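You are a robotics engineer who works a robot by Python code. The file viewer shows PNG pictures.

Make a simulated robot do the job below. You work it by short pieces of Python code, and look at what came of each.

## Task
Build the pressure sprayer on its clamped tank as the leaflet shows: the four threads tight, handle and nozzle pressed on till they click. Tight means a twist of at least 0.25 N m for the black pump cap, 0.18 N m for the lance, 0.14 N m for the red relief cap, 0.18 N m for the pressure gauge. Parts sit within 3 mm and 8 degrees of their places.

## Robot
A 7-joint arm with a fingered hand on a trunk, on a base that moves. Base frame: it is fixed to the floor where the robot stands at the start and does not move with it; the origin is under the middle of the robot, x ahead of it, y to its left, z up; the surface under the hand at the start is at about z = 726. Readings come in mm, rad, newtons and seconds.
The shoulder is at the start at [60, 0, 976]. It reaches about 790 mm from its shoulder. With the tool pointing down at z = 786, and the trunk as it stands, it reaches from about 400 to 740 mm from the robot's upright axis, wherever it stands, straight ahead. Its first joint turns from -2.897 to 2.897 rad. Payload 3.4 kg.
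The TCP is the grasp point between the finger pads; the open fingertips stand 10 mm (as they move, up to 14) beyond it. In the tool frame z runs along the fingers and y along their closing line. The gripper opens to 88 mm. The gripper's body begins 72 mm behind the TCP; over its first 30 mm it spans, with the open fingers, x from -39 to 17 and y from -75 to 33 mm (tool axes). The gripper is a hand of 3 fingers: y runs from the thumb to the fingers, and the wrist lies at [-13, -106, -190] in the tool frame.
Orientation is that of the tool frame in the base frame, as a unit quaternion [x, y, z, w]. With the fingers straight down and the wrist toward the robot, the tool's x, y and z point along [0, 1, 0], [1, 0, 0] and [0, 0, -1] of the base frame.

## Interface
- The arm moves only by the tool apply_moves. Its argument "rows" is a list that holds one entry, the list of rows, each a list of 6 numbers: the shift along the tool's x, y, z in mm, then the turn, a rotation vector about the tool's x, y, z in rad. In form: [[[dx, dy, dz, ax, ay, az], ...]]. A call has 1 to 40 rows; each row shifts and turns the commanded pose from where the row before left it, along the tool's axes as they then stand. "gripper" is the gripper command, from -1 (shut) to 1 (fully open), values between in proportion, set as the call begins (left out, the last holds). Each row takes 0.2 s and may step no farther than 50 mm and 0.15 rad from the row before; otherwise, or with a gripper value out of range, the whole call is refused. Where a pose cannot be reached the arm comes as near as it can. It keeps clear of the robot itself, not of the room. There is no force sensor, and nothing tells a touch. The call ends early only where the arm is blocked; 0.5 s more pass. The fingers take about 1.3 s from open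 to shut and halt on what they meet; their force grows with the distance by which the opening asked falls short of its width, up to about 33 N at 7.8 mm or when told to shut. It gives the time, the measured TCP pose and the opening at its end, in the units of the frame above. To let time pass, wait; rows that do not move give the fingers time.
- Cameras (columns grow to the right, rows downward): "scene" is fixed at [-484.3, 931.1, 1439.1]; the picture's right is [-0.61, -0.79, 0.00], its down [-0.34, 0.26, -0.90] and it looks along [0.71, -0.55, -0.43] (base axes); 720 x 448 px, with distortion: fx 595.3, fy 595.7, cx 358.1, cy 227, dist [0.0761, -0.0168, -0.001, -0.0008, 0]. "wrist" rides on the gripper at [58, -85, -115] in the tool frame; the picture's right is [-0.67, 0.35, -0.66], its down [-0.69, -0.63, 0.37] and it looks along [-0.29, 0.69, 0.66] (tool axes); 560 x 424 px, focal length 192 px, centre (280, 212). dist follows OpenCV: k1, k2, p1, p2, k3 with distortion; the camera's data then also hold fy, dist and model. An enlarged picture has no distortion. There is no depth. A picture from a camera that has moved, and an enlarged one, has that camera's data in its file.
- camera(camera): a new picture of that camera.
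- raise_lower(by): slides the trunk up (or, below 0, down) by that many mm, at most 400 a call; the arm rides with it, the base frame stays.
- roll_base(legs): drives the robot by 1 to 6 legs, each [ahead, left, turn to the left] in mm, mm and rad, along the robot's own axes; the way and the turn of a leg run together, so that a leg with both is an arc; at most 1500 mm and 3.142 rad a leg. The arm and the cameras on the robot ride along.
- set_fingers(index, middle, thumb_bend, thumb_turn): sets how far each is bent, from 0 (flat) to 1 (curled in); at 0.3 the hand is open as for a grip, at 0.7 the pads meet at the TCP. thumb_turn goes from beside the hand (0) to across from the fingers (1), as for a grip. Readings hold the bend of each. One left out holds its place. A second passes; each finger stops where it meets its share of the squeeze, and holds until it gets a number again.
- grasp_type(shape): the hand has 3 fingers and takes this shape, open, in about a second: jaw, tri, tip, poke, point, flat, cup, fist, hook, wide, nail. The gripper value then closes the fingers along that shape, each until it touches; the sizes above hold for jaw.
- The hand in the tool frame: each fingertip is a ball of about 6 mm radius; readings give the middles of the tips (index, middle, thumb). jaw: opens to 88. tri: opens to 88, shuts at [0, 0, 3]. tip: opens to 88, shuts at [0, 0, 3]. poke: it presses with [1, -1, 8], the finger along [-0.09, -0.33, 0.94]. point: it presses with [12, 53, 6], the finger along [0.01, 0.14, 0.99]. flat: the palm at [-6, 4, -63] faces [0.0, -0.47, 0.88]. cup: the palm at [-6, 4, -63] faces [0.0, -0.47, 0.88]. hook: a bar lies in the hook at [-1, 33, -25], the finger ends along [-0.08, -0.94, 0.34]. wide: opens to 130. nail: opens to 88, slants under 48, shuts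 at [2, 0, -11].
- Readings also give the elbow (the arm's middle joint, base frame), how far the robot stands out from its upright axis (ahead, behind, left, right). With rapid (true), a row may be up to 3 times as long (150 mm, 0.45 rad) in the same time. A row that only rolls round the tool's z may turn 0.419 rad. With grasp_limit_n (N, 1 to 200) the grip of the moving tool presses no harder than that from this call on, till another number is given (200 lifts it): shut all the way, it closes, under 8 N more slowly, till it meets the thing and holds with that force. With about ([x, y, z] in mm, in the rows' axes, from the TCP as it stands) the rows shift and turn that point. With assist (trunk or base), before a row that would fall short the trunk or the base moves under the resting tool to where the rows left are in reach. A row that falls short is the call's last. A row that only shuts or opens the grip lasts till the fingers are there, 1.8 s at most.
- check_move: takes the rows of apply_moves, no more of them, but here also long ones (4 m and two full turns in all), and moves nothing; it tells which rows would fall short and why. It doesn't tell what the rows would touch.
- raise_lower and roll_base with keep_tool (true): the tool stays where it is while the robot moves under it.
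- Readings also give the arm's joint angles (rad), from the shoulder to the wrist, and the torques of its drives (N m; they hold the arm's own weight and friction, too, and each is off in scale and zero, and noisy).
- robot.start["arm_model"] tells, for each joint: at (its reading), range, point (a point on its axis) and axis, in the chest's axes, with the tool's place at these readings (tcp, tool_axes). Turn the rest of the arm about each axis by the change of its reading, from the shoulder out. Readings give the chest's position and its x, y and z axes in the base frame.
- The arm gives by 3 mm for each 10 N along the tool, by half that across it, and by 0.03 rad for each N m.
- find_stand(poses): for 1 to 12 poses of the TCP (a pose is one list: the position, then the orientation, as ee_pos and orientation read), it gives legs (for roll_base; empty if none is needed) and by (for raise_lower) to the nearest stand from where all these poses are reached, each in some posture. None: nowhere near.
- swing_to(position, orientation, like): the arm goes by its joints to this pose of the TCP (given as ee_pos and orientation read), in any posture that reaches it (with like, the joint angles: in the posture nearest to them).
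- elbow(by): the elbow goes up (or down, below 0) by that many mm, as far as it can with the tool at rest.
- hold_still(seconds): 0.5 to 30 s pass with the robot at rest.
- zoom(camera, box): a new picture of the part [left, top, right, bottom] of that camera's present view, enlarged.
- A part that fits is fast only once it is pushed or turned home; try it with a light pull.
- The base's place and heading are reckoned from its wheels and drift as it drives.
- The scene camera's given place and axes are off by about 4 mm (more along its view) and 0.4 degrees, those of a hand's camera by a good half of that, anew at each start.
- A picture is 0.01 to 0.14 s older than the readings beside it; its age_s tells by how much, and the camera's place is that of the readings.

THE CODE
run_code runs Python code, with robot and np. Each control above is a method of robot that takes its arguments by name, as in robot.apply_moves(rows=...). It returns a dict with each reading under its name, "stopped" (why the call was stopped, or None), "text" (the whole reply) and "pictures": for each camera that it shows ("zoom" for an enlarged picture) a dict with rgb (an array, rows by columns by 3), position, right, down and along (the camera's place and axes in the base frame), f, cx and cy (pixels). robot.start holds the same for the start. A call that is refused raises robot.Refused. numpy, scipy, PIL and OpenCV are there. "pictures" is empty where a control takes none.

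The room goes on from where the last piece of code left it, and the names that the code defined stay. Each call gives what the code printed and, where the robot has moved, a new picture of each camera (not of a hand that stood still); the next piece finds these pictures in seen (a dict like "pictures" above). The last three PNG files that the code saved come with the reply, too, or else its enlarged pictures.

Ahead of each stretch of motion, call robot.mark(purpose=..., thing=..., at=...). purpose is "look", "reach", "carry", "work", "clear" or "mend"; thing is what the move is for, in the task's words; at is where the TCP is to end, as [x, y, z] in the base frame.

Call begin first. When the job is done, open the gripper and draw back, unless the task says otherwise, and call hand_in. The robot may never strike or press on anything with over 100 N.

Request:
begin()

```text
The code runs in /workdir/runs/start0.
time: 0.0
ee_pos: [480.9, -160.0, 1082.3]
orientation: [0.707, 0.707, 0.0, 0.001]
finger_gap: 87.5
shape: jaw
bend: [0.3, 0.3, 0.3, 0.97]
fingertips: [[4.9, 49.3, 2.2], [-8.9, 49.5, 3.3], [-0.1, -49.6, 0.9]]
joint angles: [0.269, 0.058, -0.246, 1.504, 0.367, 1.028, -0.611]
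joint torques: [0.28, -4.42, -0.24, -5.64, 0.2, -0.5, 0.03]
elbow: [104.0, -22.3, 1235.2]
trunk travel left (down, up): [-449.0, 141.0]
robot x, y, heading: [3.5, 2.5, -0.004]
stands out: [544.0, 245.0, 248.0, 236.0]
chest position: [-1.2, 1.4, 975.2]
chest axes: [[1.0, 0.0, 0.0004], [0.0, 1.0, -0.0003], [-0.0004, 0.0003, 1.0]]
at 0 s; pictures: scene, wrist
```

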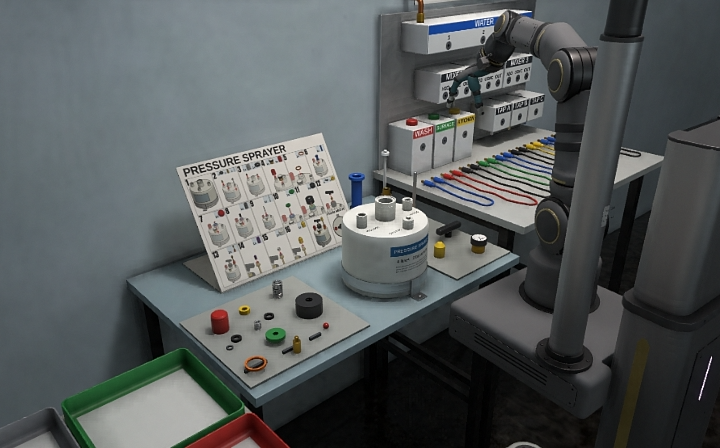

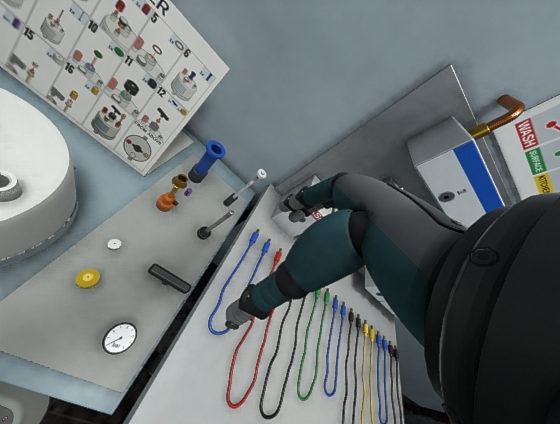

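```python
from PIL import Image
import cv2, json
print(robot.start.keys())
print(robot.start['arm_model'])
def save(p,name):
    Image.fromarray(p['rgb']).save(name)
r=robot.zoom(camera='scene',box=[170,125,360,300]); p=r['pictures']['zoom']; print(p['rgb'].shape, {k:v for k,v in p.items() if k!='rgb'}); save(p,'a.png')
r=robot.zoom(camera='scene',box=[175,265,375,395]); p=r['pictures']['zoom']; save(p,'b.png')
r=robot.zoom(camera='scene',box=[330,140,520,310]); p=r['pictures']['zoom']; save(p,'c.png')
```

```text
dict_keys(['stopped', 'text', 'time', 'ee_pos', 'orientation', 'finger_gap', 'shape', 'bend', 'fingertips', 'joint angles', 'joint torques', 'elbow', 'trunk travel left (down, up)', 'robot x, y, heading', 'stands out', 'chest position', 'chest axes', 'pictures', 'arm_model'])
{'at': [0.26826, 0.0576, -0.24557, 1.505, 0.36617, 1.02835, -0.61069], 'range': [[-2.86234, 2.86234], [-1.46608, 2.05949], [-2.56563, 2.56563], [0.03491, 2.56563], [-2.86234, 2.86234], [-2.00713, 2.00713], [-3.00197, 3.00197]], 'point': [[60.3, -0.3, -153.2], [60.4, -0.3, 0.3], [64.8, -1.5, 78.3], [104.7, -21.2, 258.3], [191.3, -69.4, 293.5], [375.2, -173.1, 295.5], [417.3, -173.1, 239.6]], 'axis': [[-0.0004, 0.0003, -1.0], [0.2651, 0.9642, 0.0002], [0.0559, -0.0156, 0.9983], [0.4912, 0.871, -0.0139], [0.8711, -0.4911, 0.0095], [0.4581, 0.8192, 0.3451], [0.6015, 0.0002, -0.7989]], 'slides': [False, False, False, False, False, False, False], 'tcp': [481.1, -160.4, 105.7], 'tool_axes': [[0.0, 1.0, 0.0002], [1.0, 0.0, -0.0004], [-0.0004, 0.0002, -1.0]]}
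(450, 720, 3) {'position': array([-484.3,  931.1, 1439.1]), 'right': array([-0.6141, -0.7892,  0.    ]), 'down': array([-0.3389,  0.2637, -0.9031]), 'along': array([ 0.7128, -0.5546, -0.4294]), 'f': 1534.7, 'cx': 597.8, 'cy': 261.9, 'age_s': 0.082}
at 0 s; pictures: a.png, b.png, c.png
```

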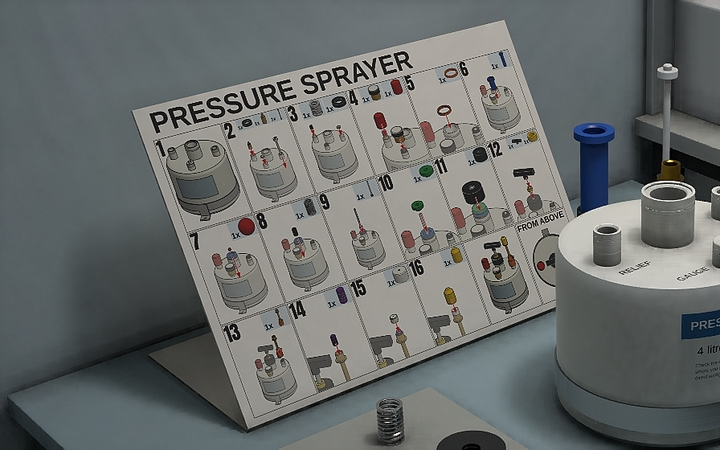

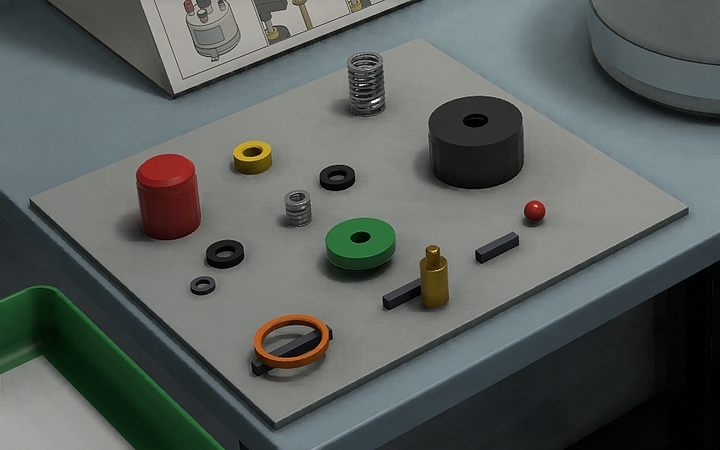

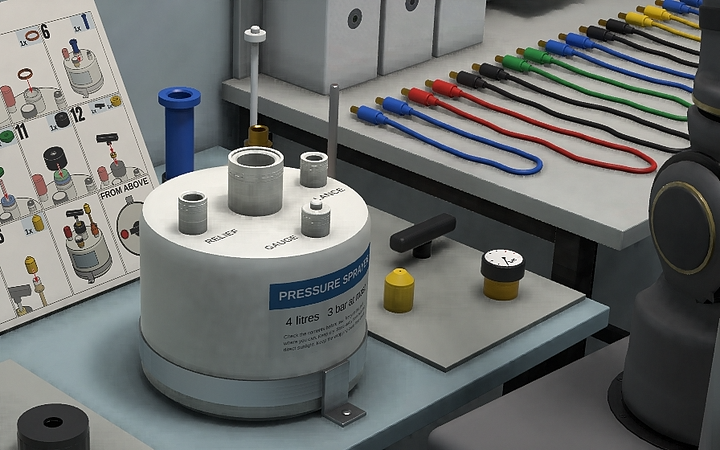

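```python
def zoom(cam,box,name=None,scale=1):
    r=robot.zoom(camera=cam,box=[int(b) for b in box]); p=r['pictures']['zoom']
    if name:
        im=Image.fromarray(p['rgb'])
        if scale!=1: im=im.resize((int(im.width*scale),int(im.height*scale)),Image.LANCZOS)
        im.save(name)
    return p
p=zoom('scene',[178,145,268,201],'a.png',2);print(p['f'],p['rgb'].shape)
p=zoom('scene',[245,135,335,191],'b.png',2)
p=zoom('scene',[188,195,278,251],'c.png',2)
```

```text
4796.4 (450, 720, 3)
at 0 s; pictures: a.png, b.png, c.png
```

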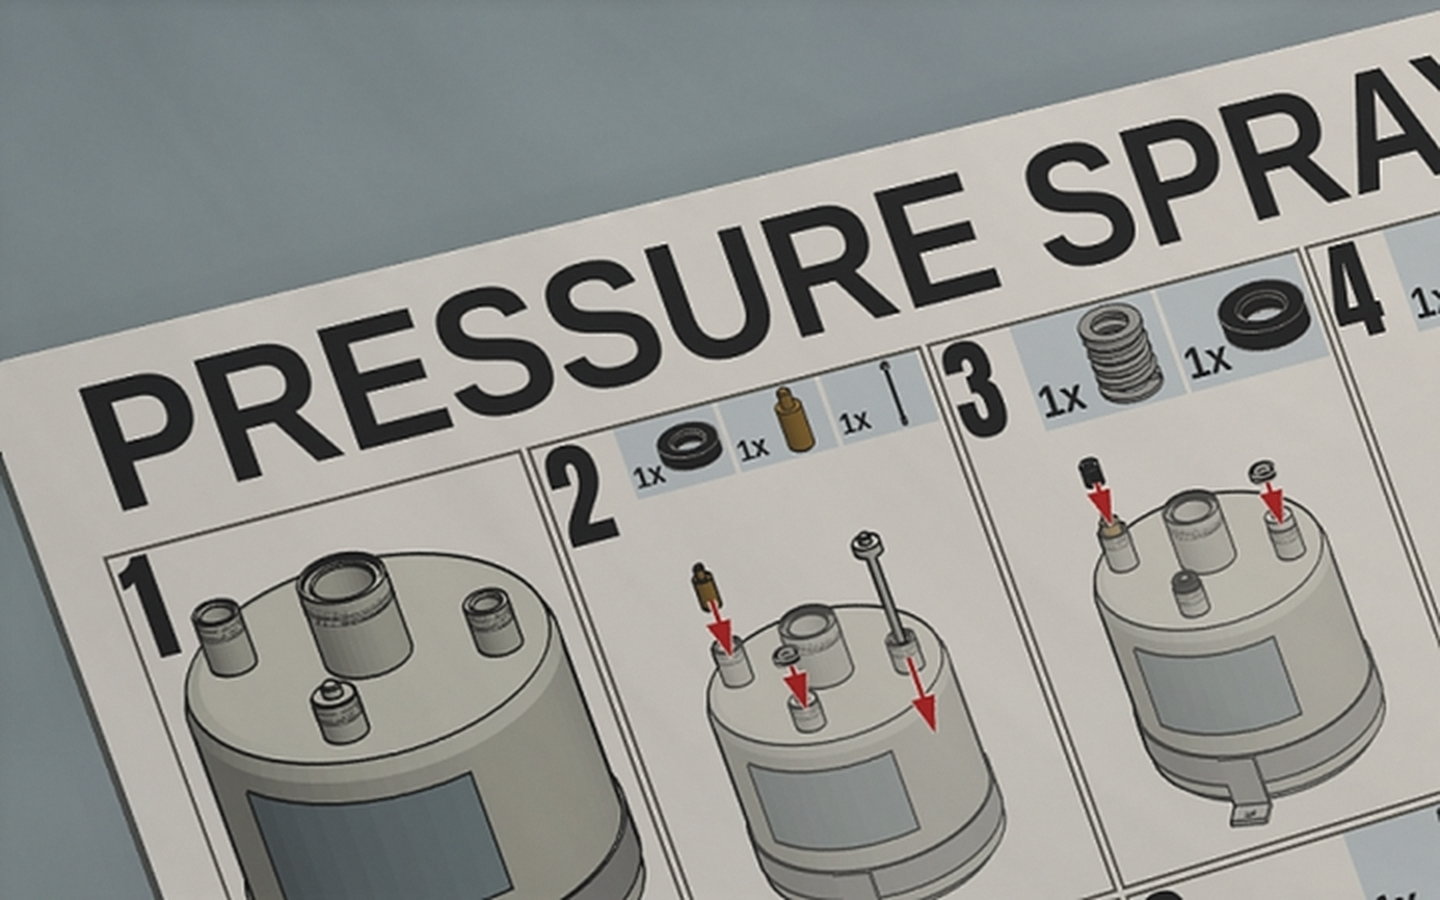

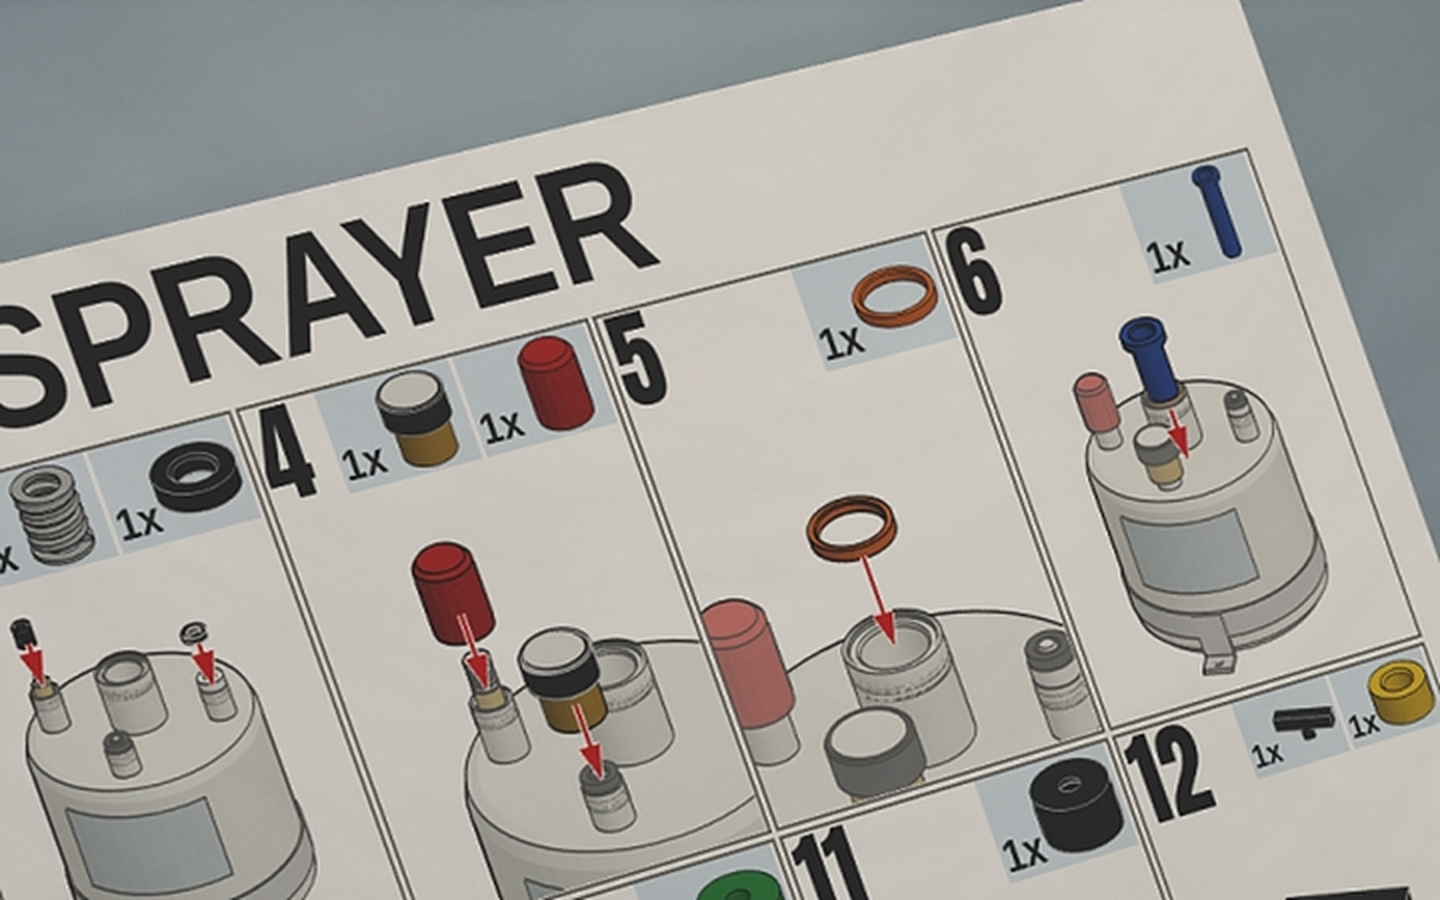

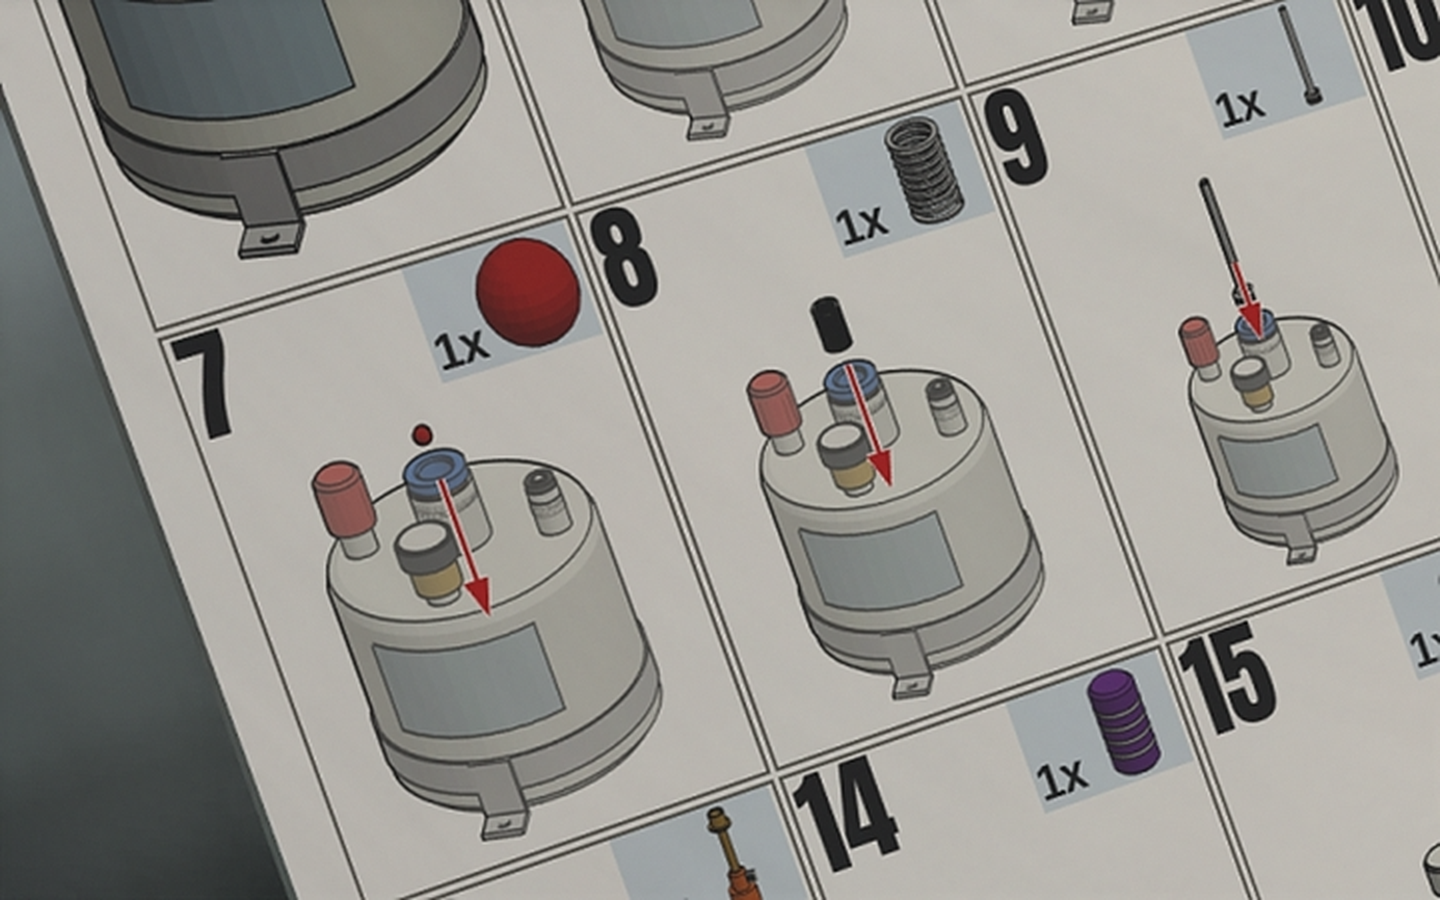

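```python
p=zoom('scene',[262,174,352,230],'a.png',2)
p=zoom('scene',[205,232,300,292],'b.png',2)
p=zoom('scene',[270,208,360,268],'c.png',2)
```

```text
at 0 s; pictures: a.png, b.png, c.png
```

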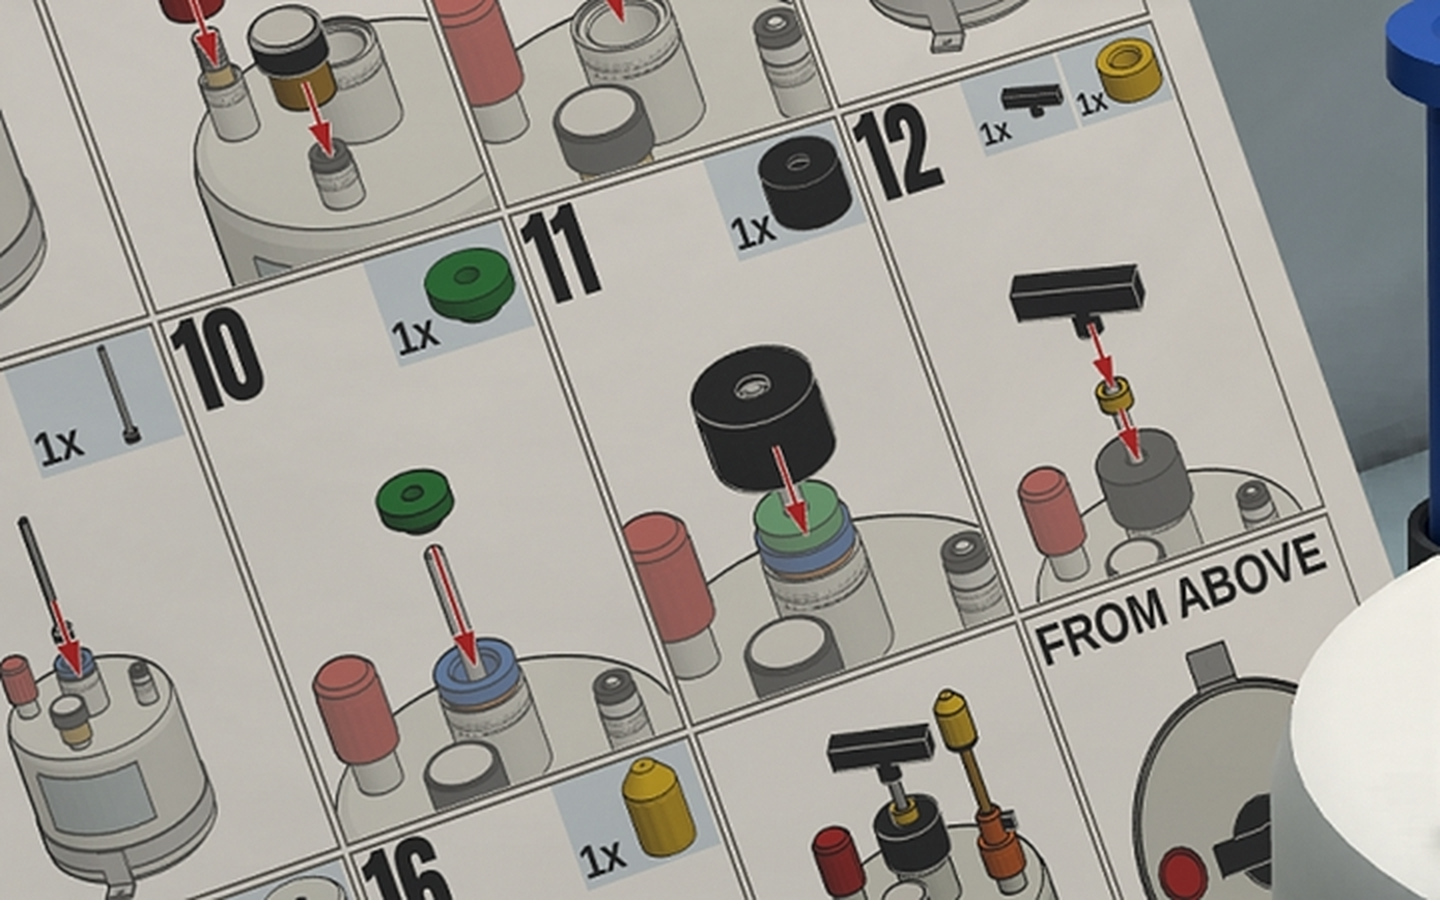

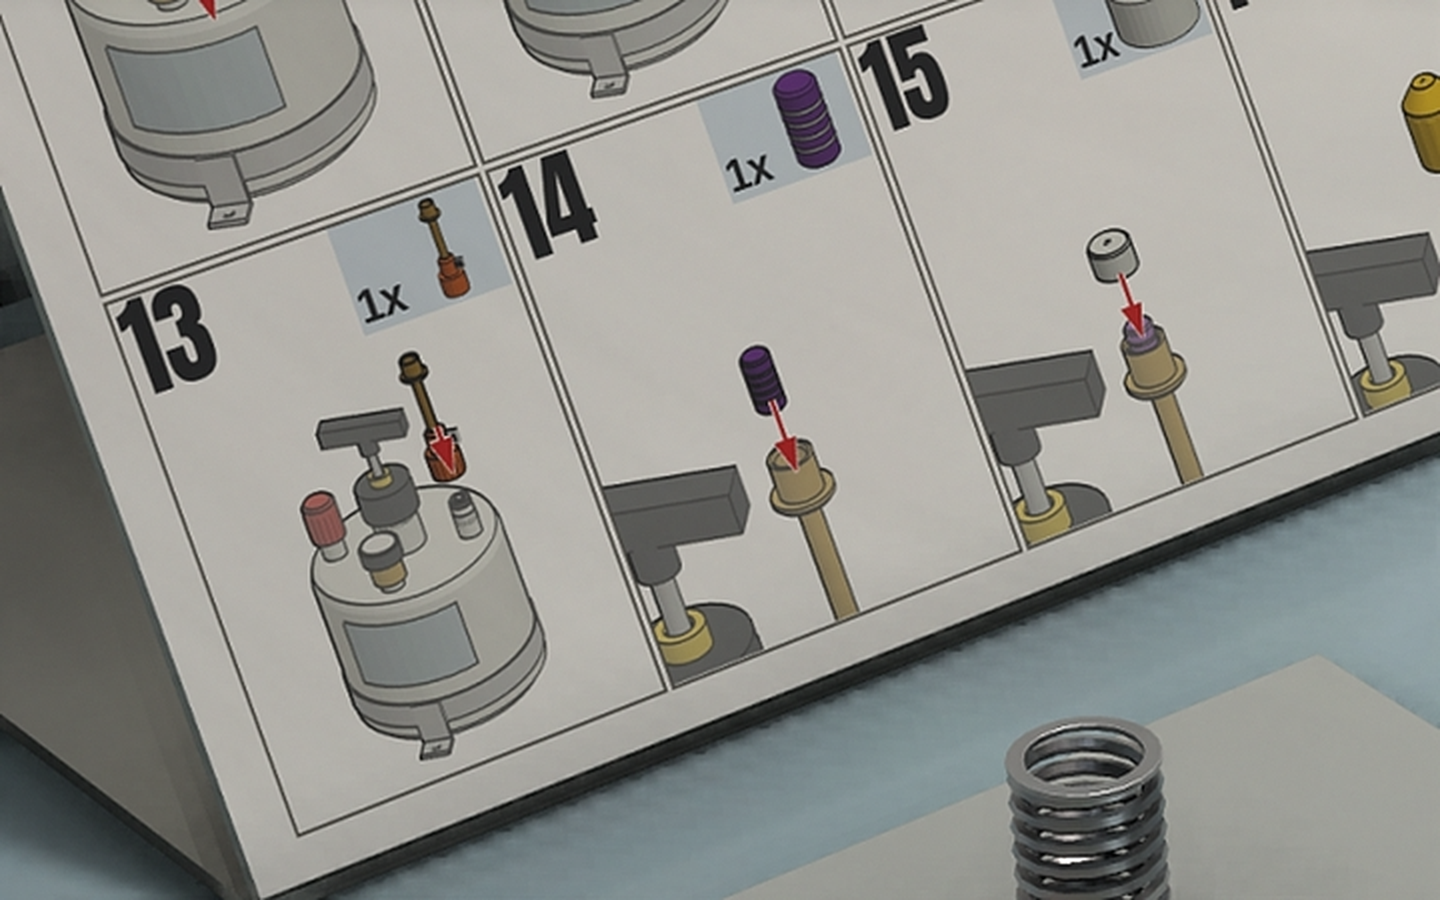

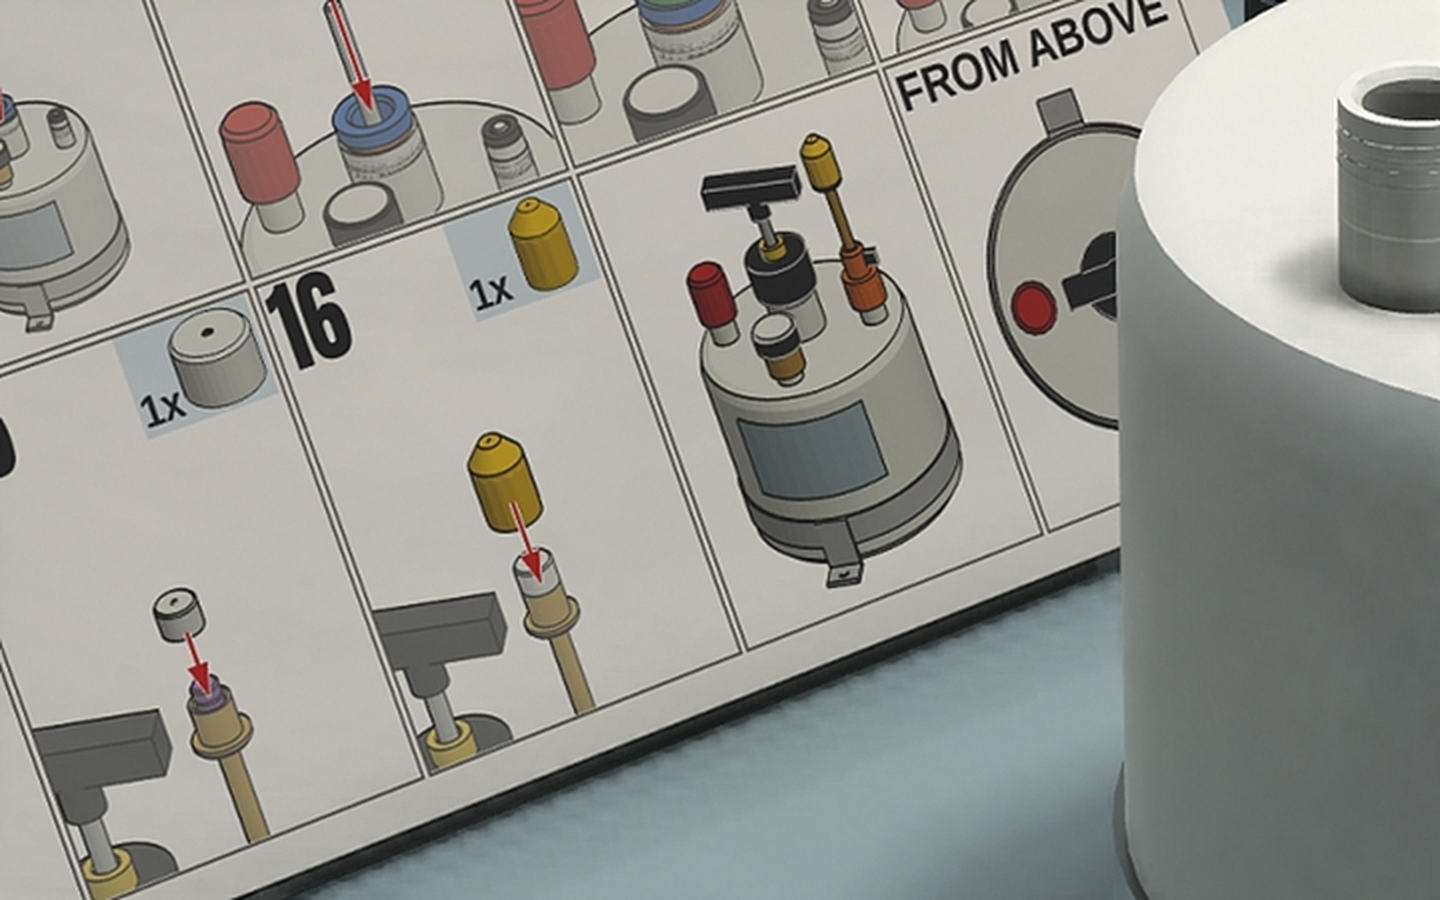

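```python
p=zoom('wrist',[80,90,190,175],'a.png',2);print(p['f'],p['rgb'].shape)
p=zoom('wrist',[140,130,280,245],'b.png',2)
p=zoom('wrist',[50,225,220,365],'c.png',2)
print({k:v for k,v in robot.start['pictures']['wrist'].items() if k!='rgb'})
print({k:v for k,v in robot.start['pictures']['scene'].items() if k!='rgb'})
```

```text
957.5 (424, 560, 3)
{'position': array([ 394.7, -100.2, 1196.6]), 'right': array([ 0.3472, -0.6695,  0.6567]), 'down': array([-0.6303, -0.6851, -0.3652]), 'along': array([ 0.6943, -0.2871, -0.6599]), 'f': 192.0, 'cx': 280.0, 'cy': 212.0, 'age_s': 0.105}
{'position': array([-484.3,  931.1, 1439.1]), 'right': array([-0.6141, -0.7892,  0.    ]), 'down': array([-0.3389,  0.2637, -0.9031]), 'along': array([ 0.7128, -0.5546, -0.4294]), 'f': 595.3, 'cx': 358.1, 'cy': 227.0, 'fy': 595.7, 'dist': array([ 0.0761, -0.0168, -0.001 , -0.0008,  0.    ]), 'model': 'radial', 'age_s': 0.082}
at 0 s; pictures: a.png, b.png, c.png
```

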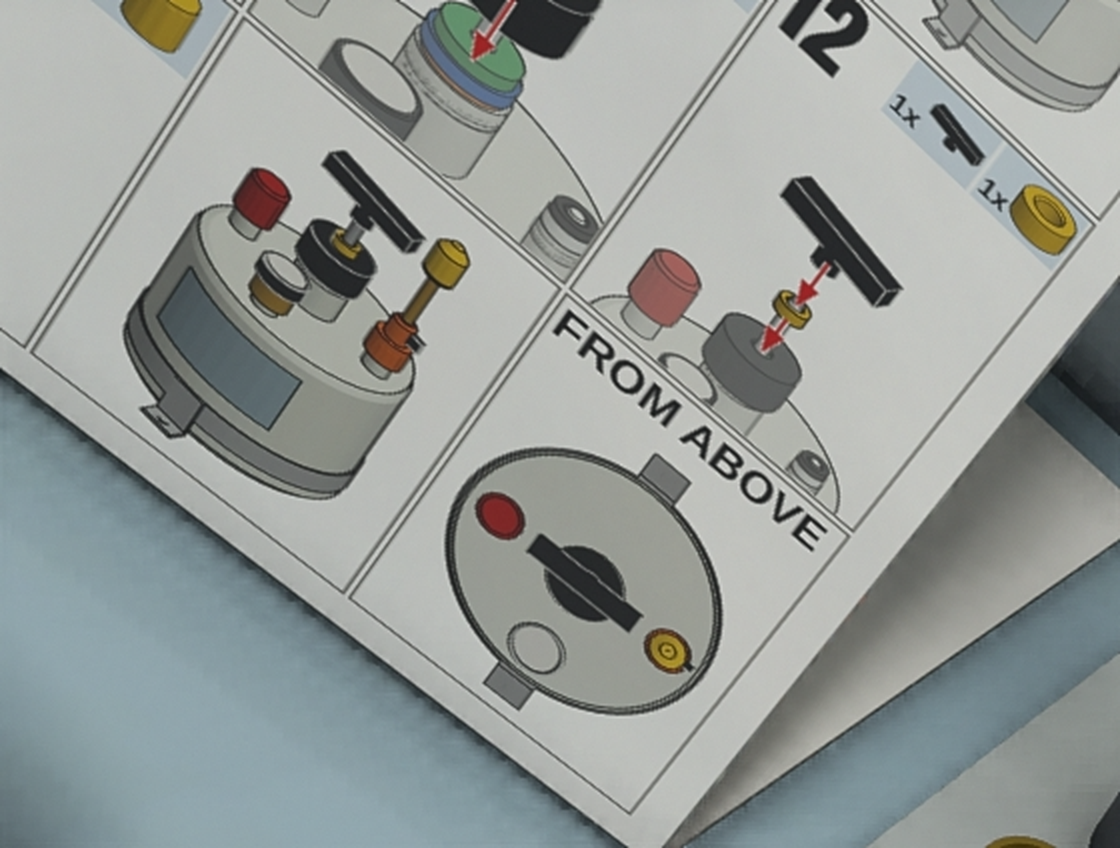

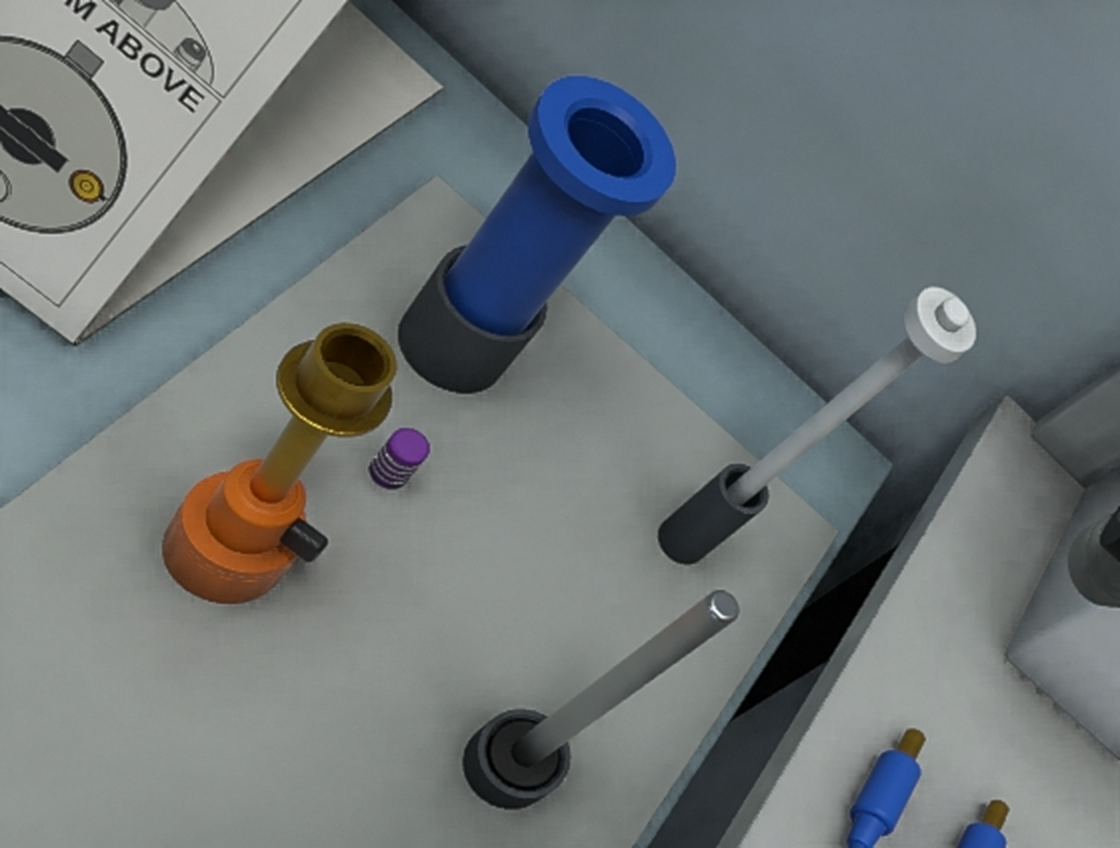

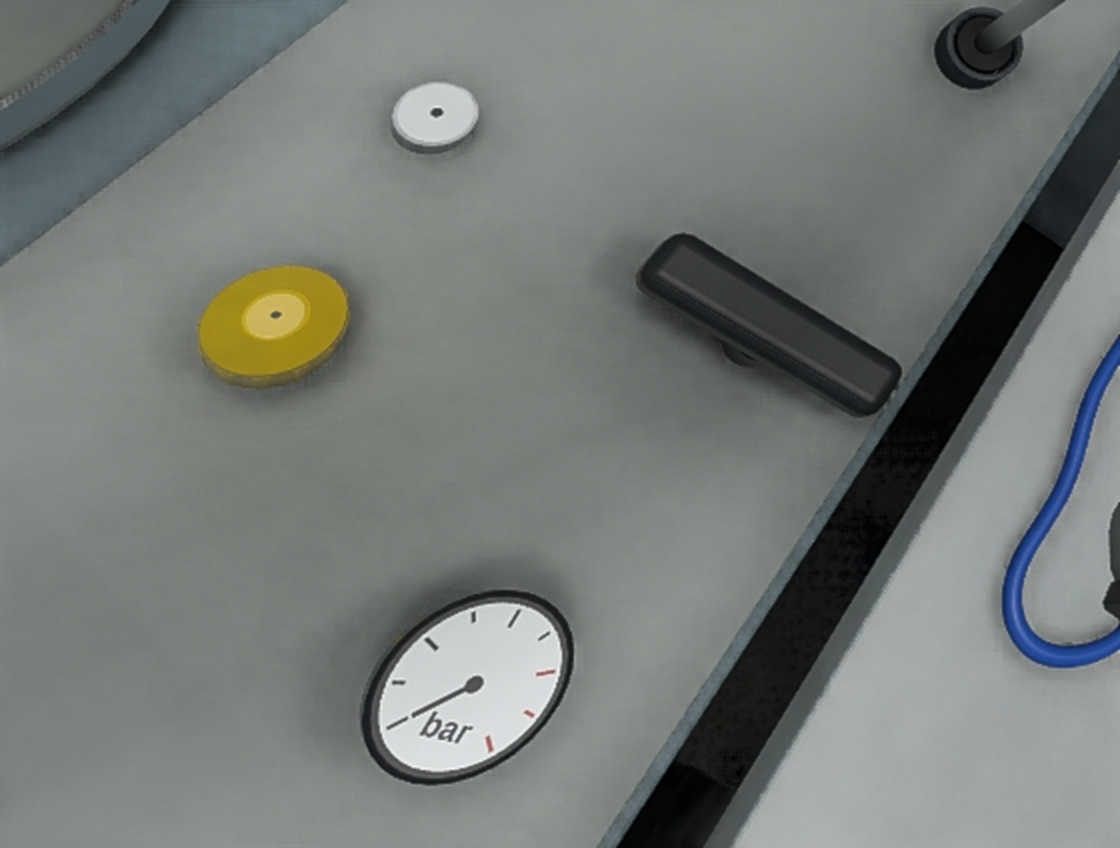

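```python
S={}
S['l1']=zoom('scene',[200,295,290,360],'a.png',2)
S['l2']=zoom('scene',[235,320,340,385],'b.png',2)
S['t']=zoom('scene',[340,180,436,240],'c.png',2)
S['l3']=zoom('scene',[255,272,345,332])
W0={}
W0['a']=zoom('wrist',[140,130,280,245]);W0['b']=zoom('wrist',[50,225,220,365]);W0['c']=zoom('wrist',[0,130,110,270])
```

```text
at 0 s; pictures: a.png, b.png, c.png
```

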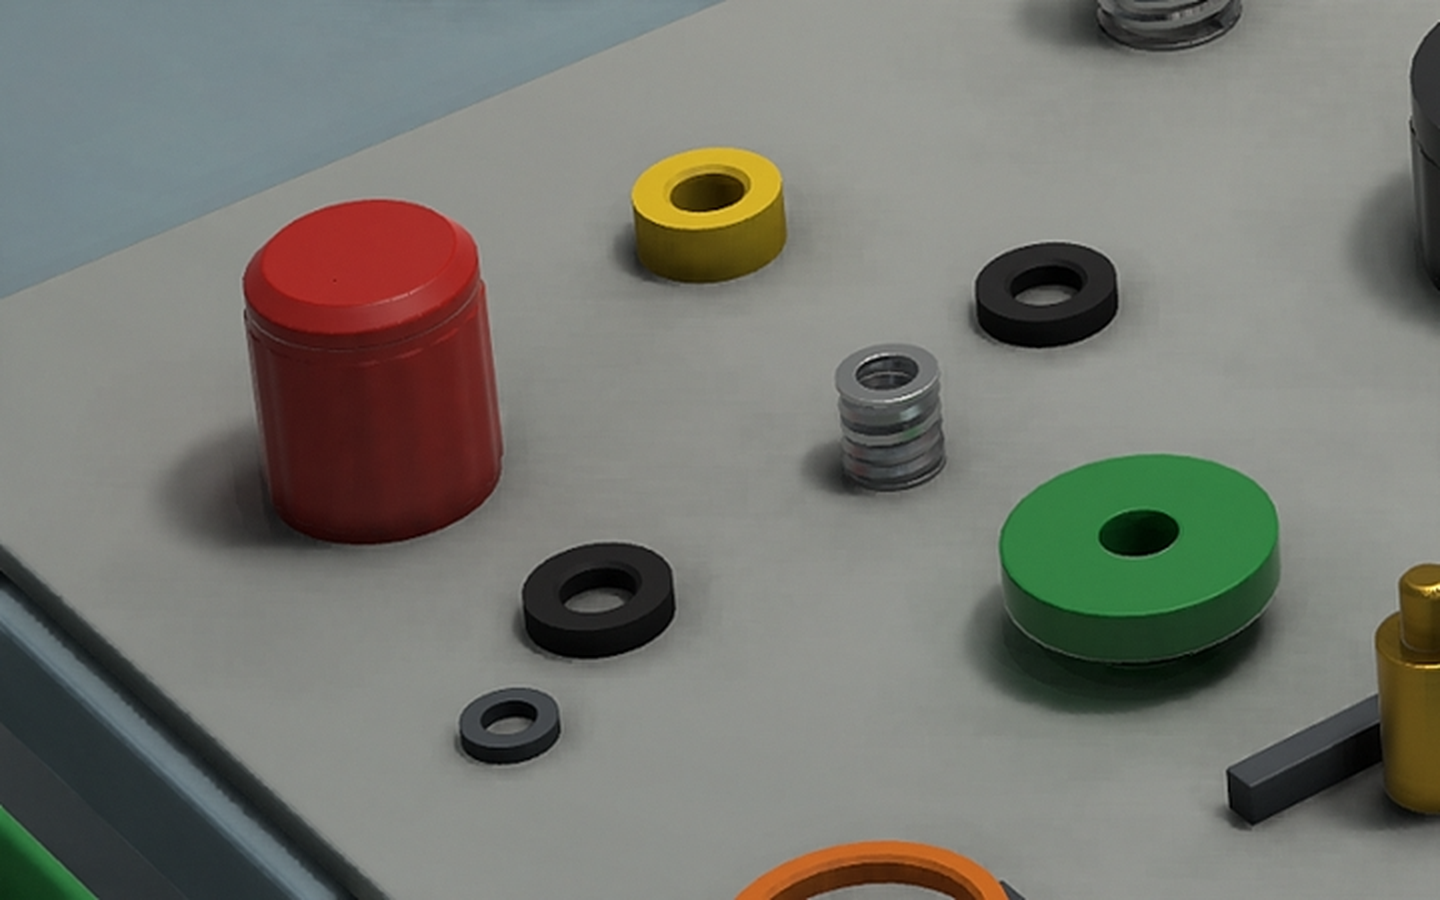

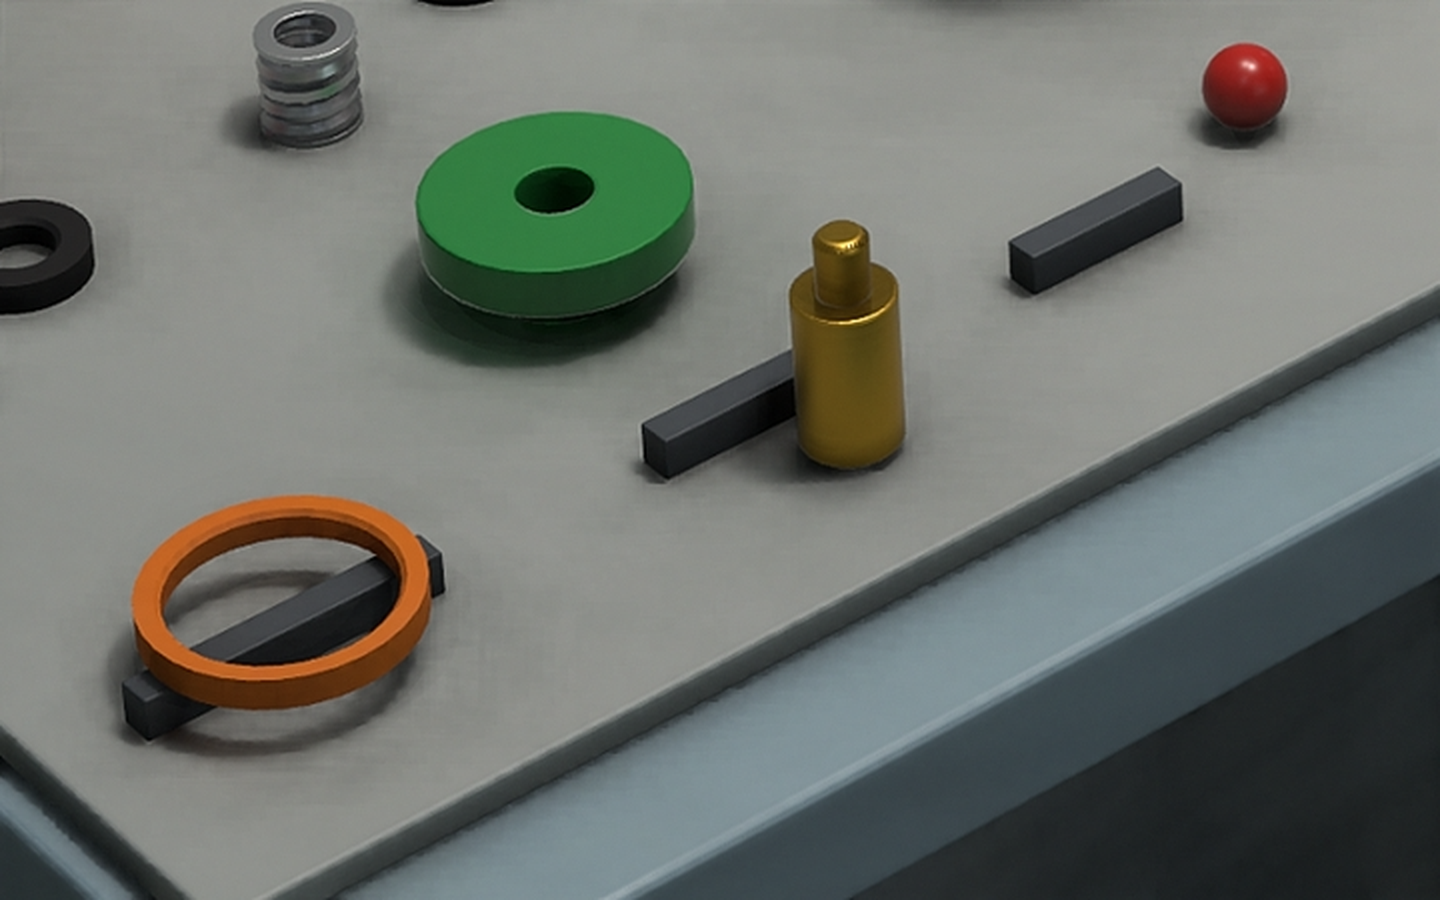

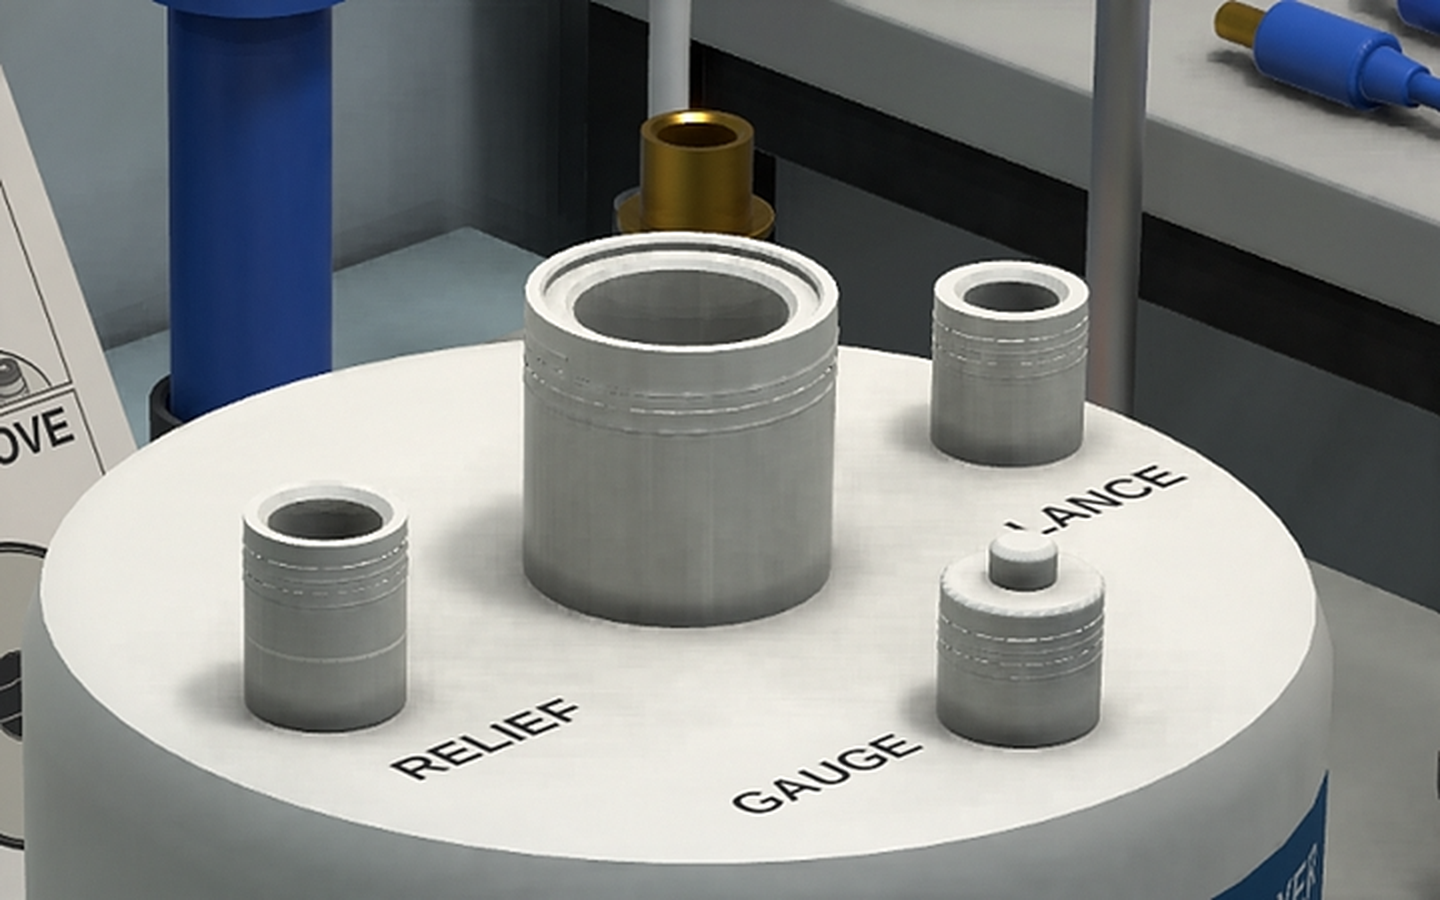

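```python
from scipy.spatial.transform import Rotation as Rot
from scipy.optimize import least_squares
np.set_printoptions(precision=2,suppress=True,linewidth=160)
def camR(p):
    M=np.array([p['right'],p['down'],p['along']],float).T
    U,_,Vt=np.linalg.svd(M); return U@Vt
def ray(p,u,v,s=1):
    # u,v in a picture shown at scale s
    u=(u+0.5)/s-0.5; v=(v+0.5)/s-0.5
    d=camR(p)@np.array([(u-p['cx'])/p['f'],(v-p['cy'])/p['f'],1.0])
    return np.array(p['position'],float),d/np.linalg.norm(d)
def onz(p,u,v,z,s=1):
    o,d=ray(p,u,v,s); return o+d*(z-o[2])/d[2]
def proj(p,X,s=1):
    X=np.asarray(X,float); c=(X-np.array(p['position']))@camR(p)
    uv=np.stack([p['f']*c[...,0]/c[...,2]+p['cx'],p['f']*c[...,1]/c[...,2]+p['cy']],-1)
    return (uv+0.5)*s-0.5
def tri(rays):
    A=np.zeros((3,3));b=np.zeros(3)
    for o,d in rays:
        M=np.eye(3)-np.outer(d,d);A+=M;b+=M@o
    X=np.linalg.solve(A,b)
    return X,[float(np.linalg.norm(np.cross(X-o,d))) for o,d in rays]
S['r']=zoom('scene',[330,140,520,310])
save(S['r'],'a.png')
Image.fromarray(W0['c']['rgb']).resize((1120,848),Image.LANCZOS).save('b.png')
Image.fromarray(S['l3']['rgb']).resize((1440,900),Image.LANCZOS).save('c.png')
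for n,(a,b,k) in dict(blue=((178.5,96),(604,140),'a'),dip=((255,29),(953,313),'a'),lance=((259,128),(355,357),'a'),rod=((334.5,85),(722,606),'a'),nozzle=((398.5,270),(276,315),'b'),gauge=((502.5,258),(474,684),'b')).items():
    print(n,tri([ray(S['r'],*a),ray(W0[k],*b,s=2)]))
```

```text
blue (array([753.5 , -26.19, 850.94]), [0.8580868729461514, 0.8580868729461306])
dip (array([ 764.99, -140.42,  898.54]), [1.0506527660359137, 1.0506527660359999])
lance (array([630.24, -34.21, 850.8 ]), [2.1408739026314363, 2.1408739026315353])
rod (array([ 640.02, -146.49,  867.92]), [3.224954685690206, 3.224954685690161])
nozzle (array([439.05, -51.47, 762.69]), [5.170421793842097, 5.1704217938422214])
gauge (array([ 396.87, -150.59,  762.9 ]), [5.776651782550801, 5.776651782550852])
at 0 s; pictures: a.png, b.png, c.png
```

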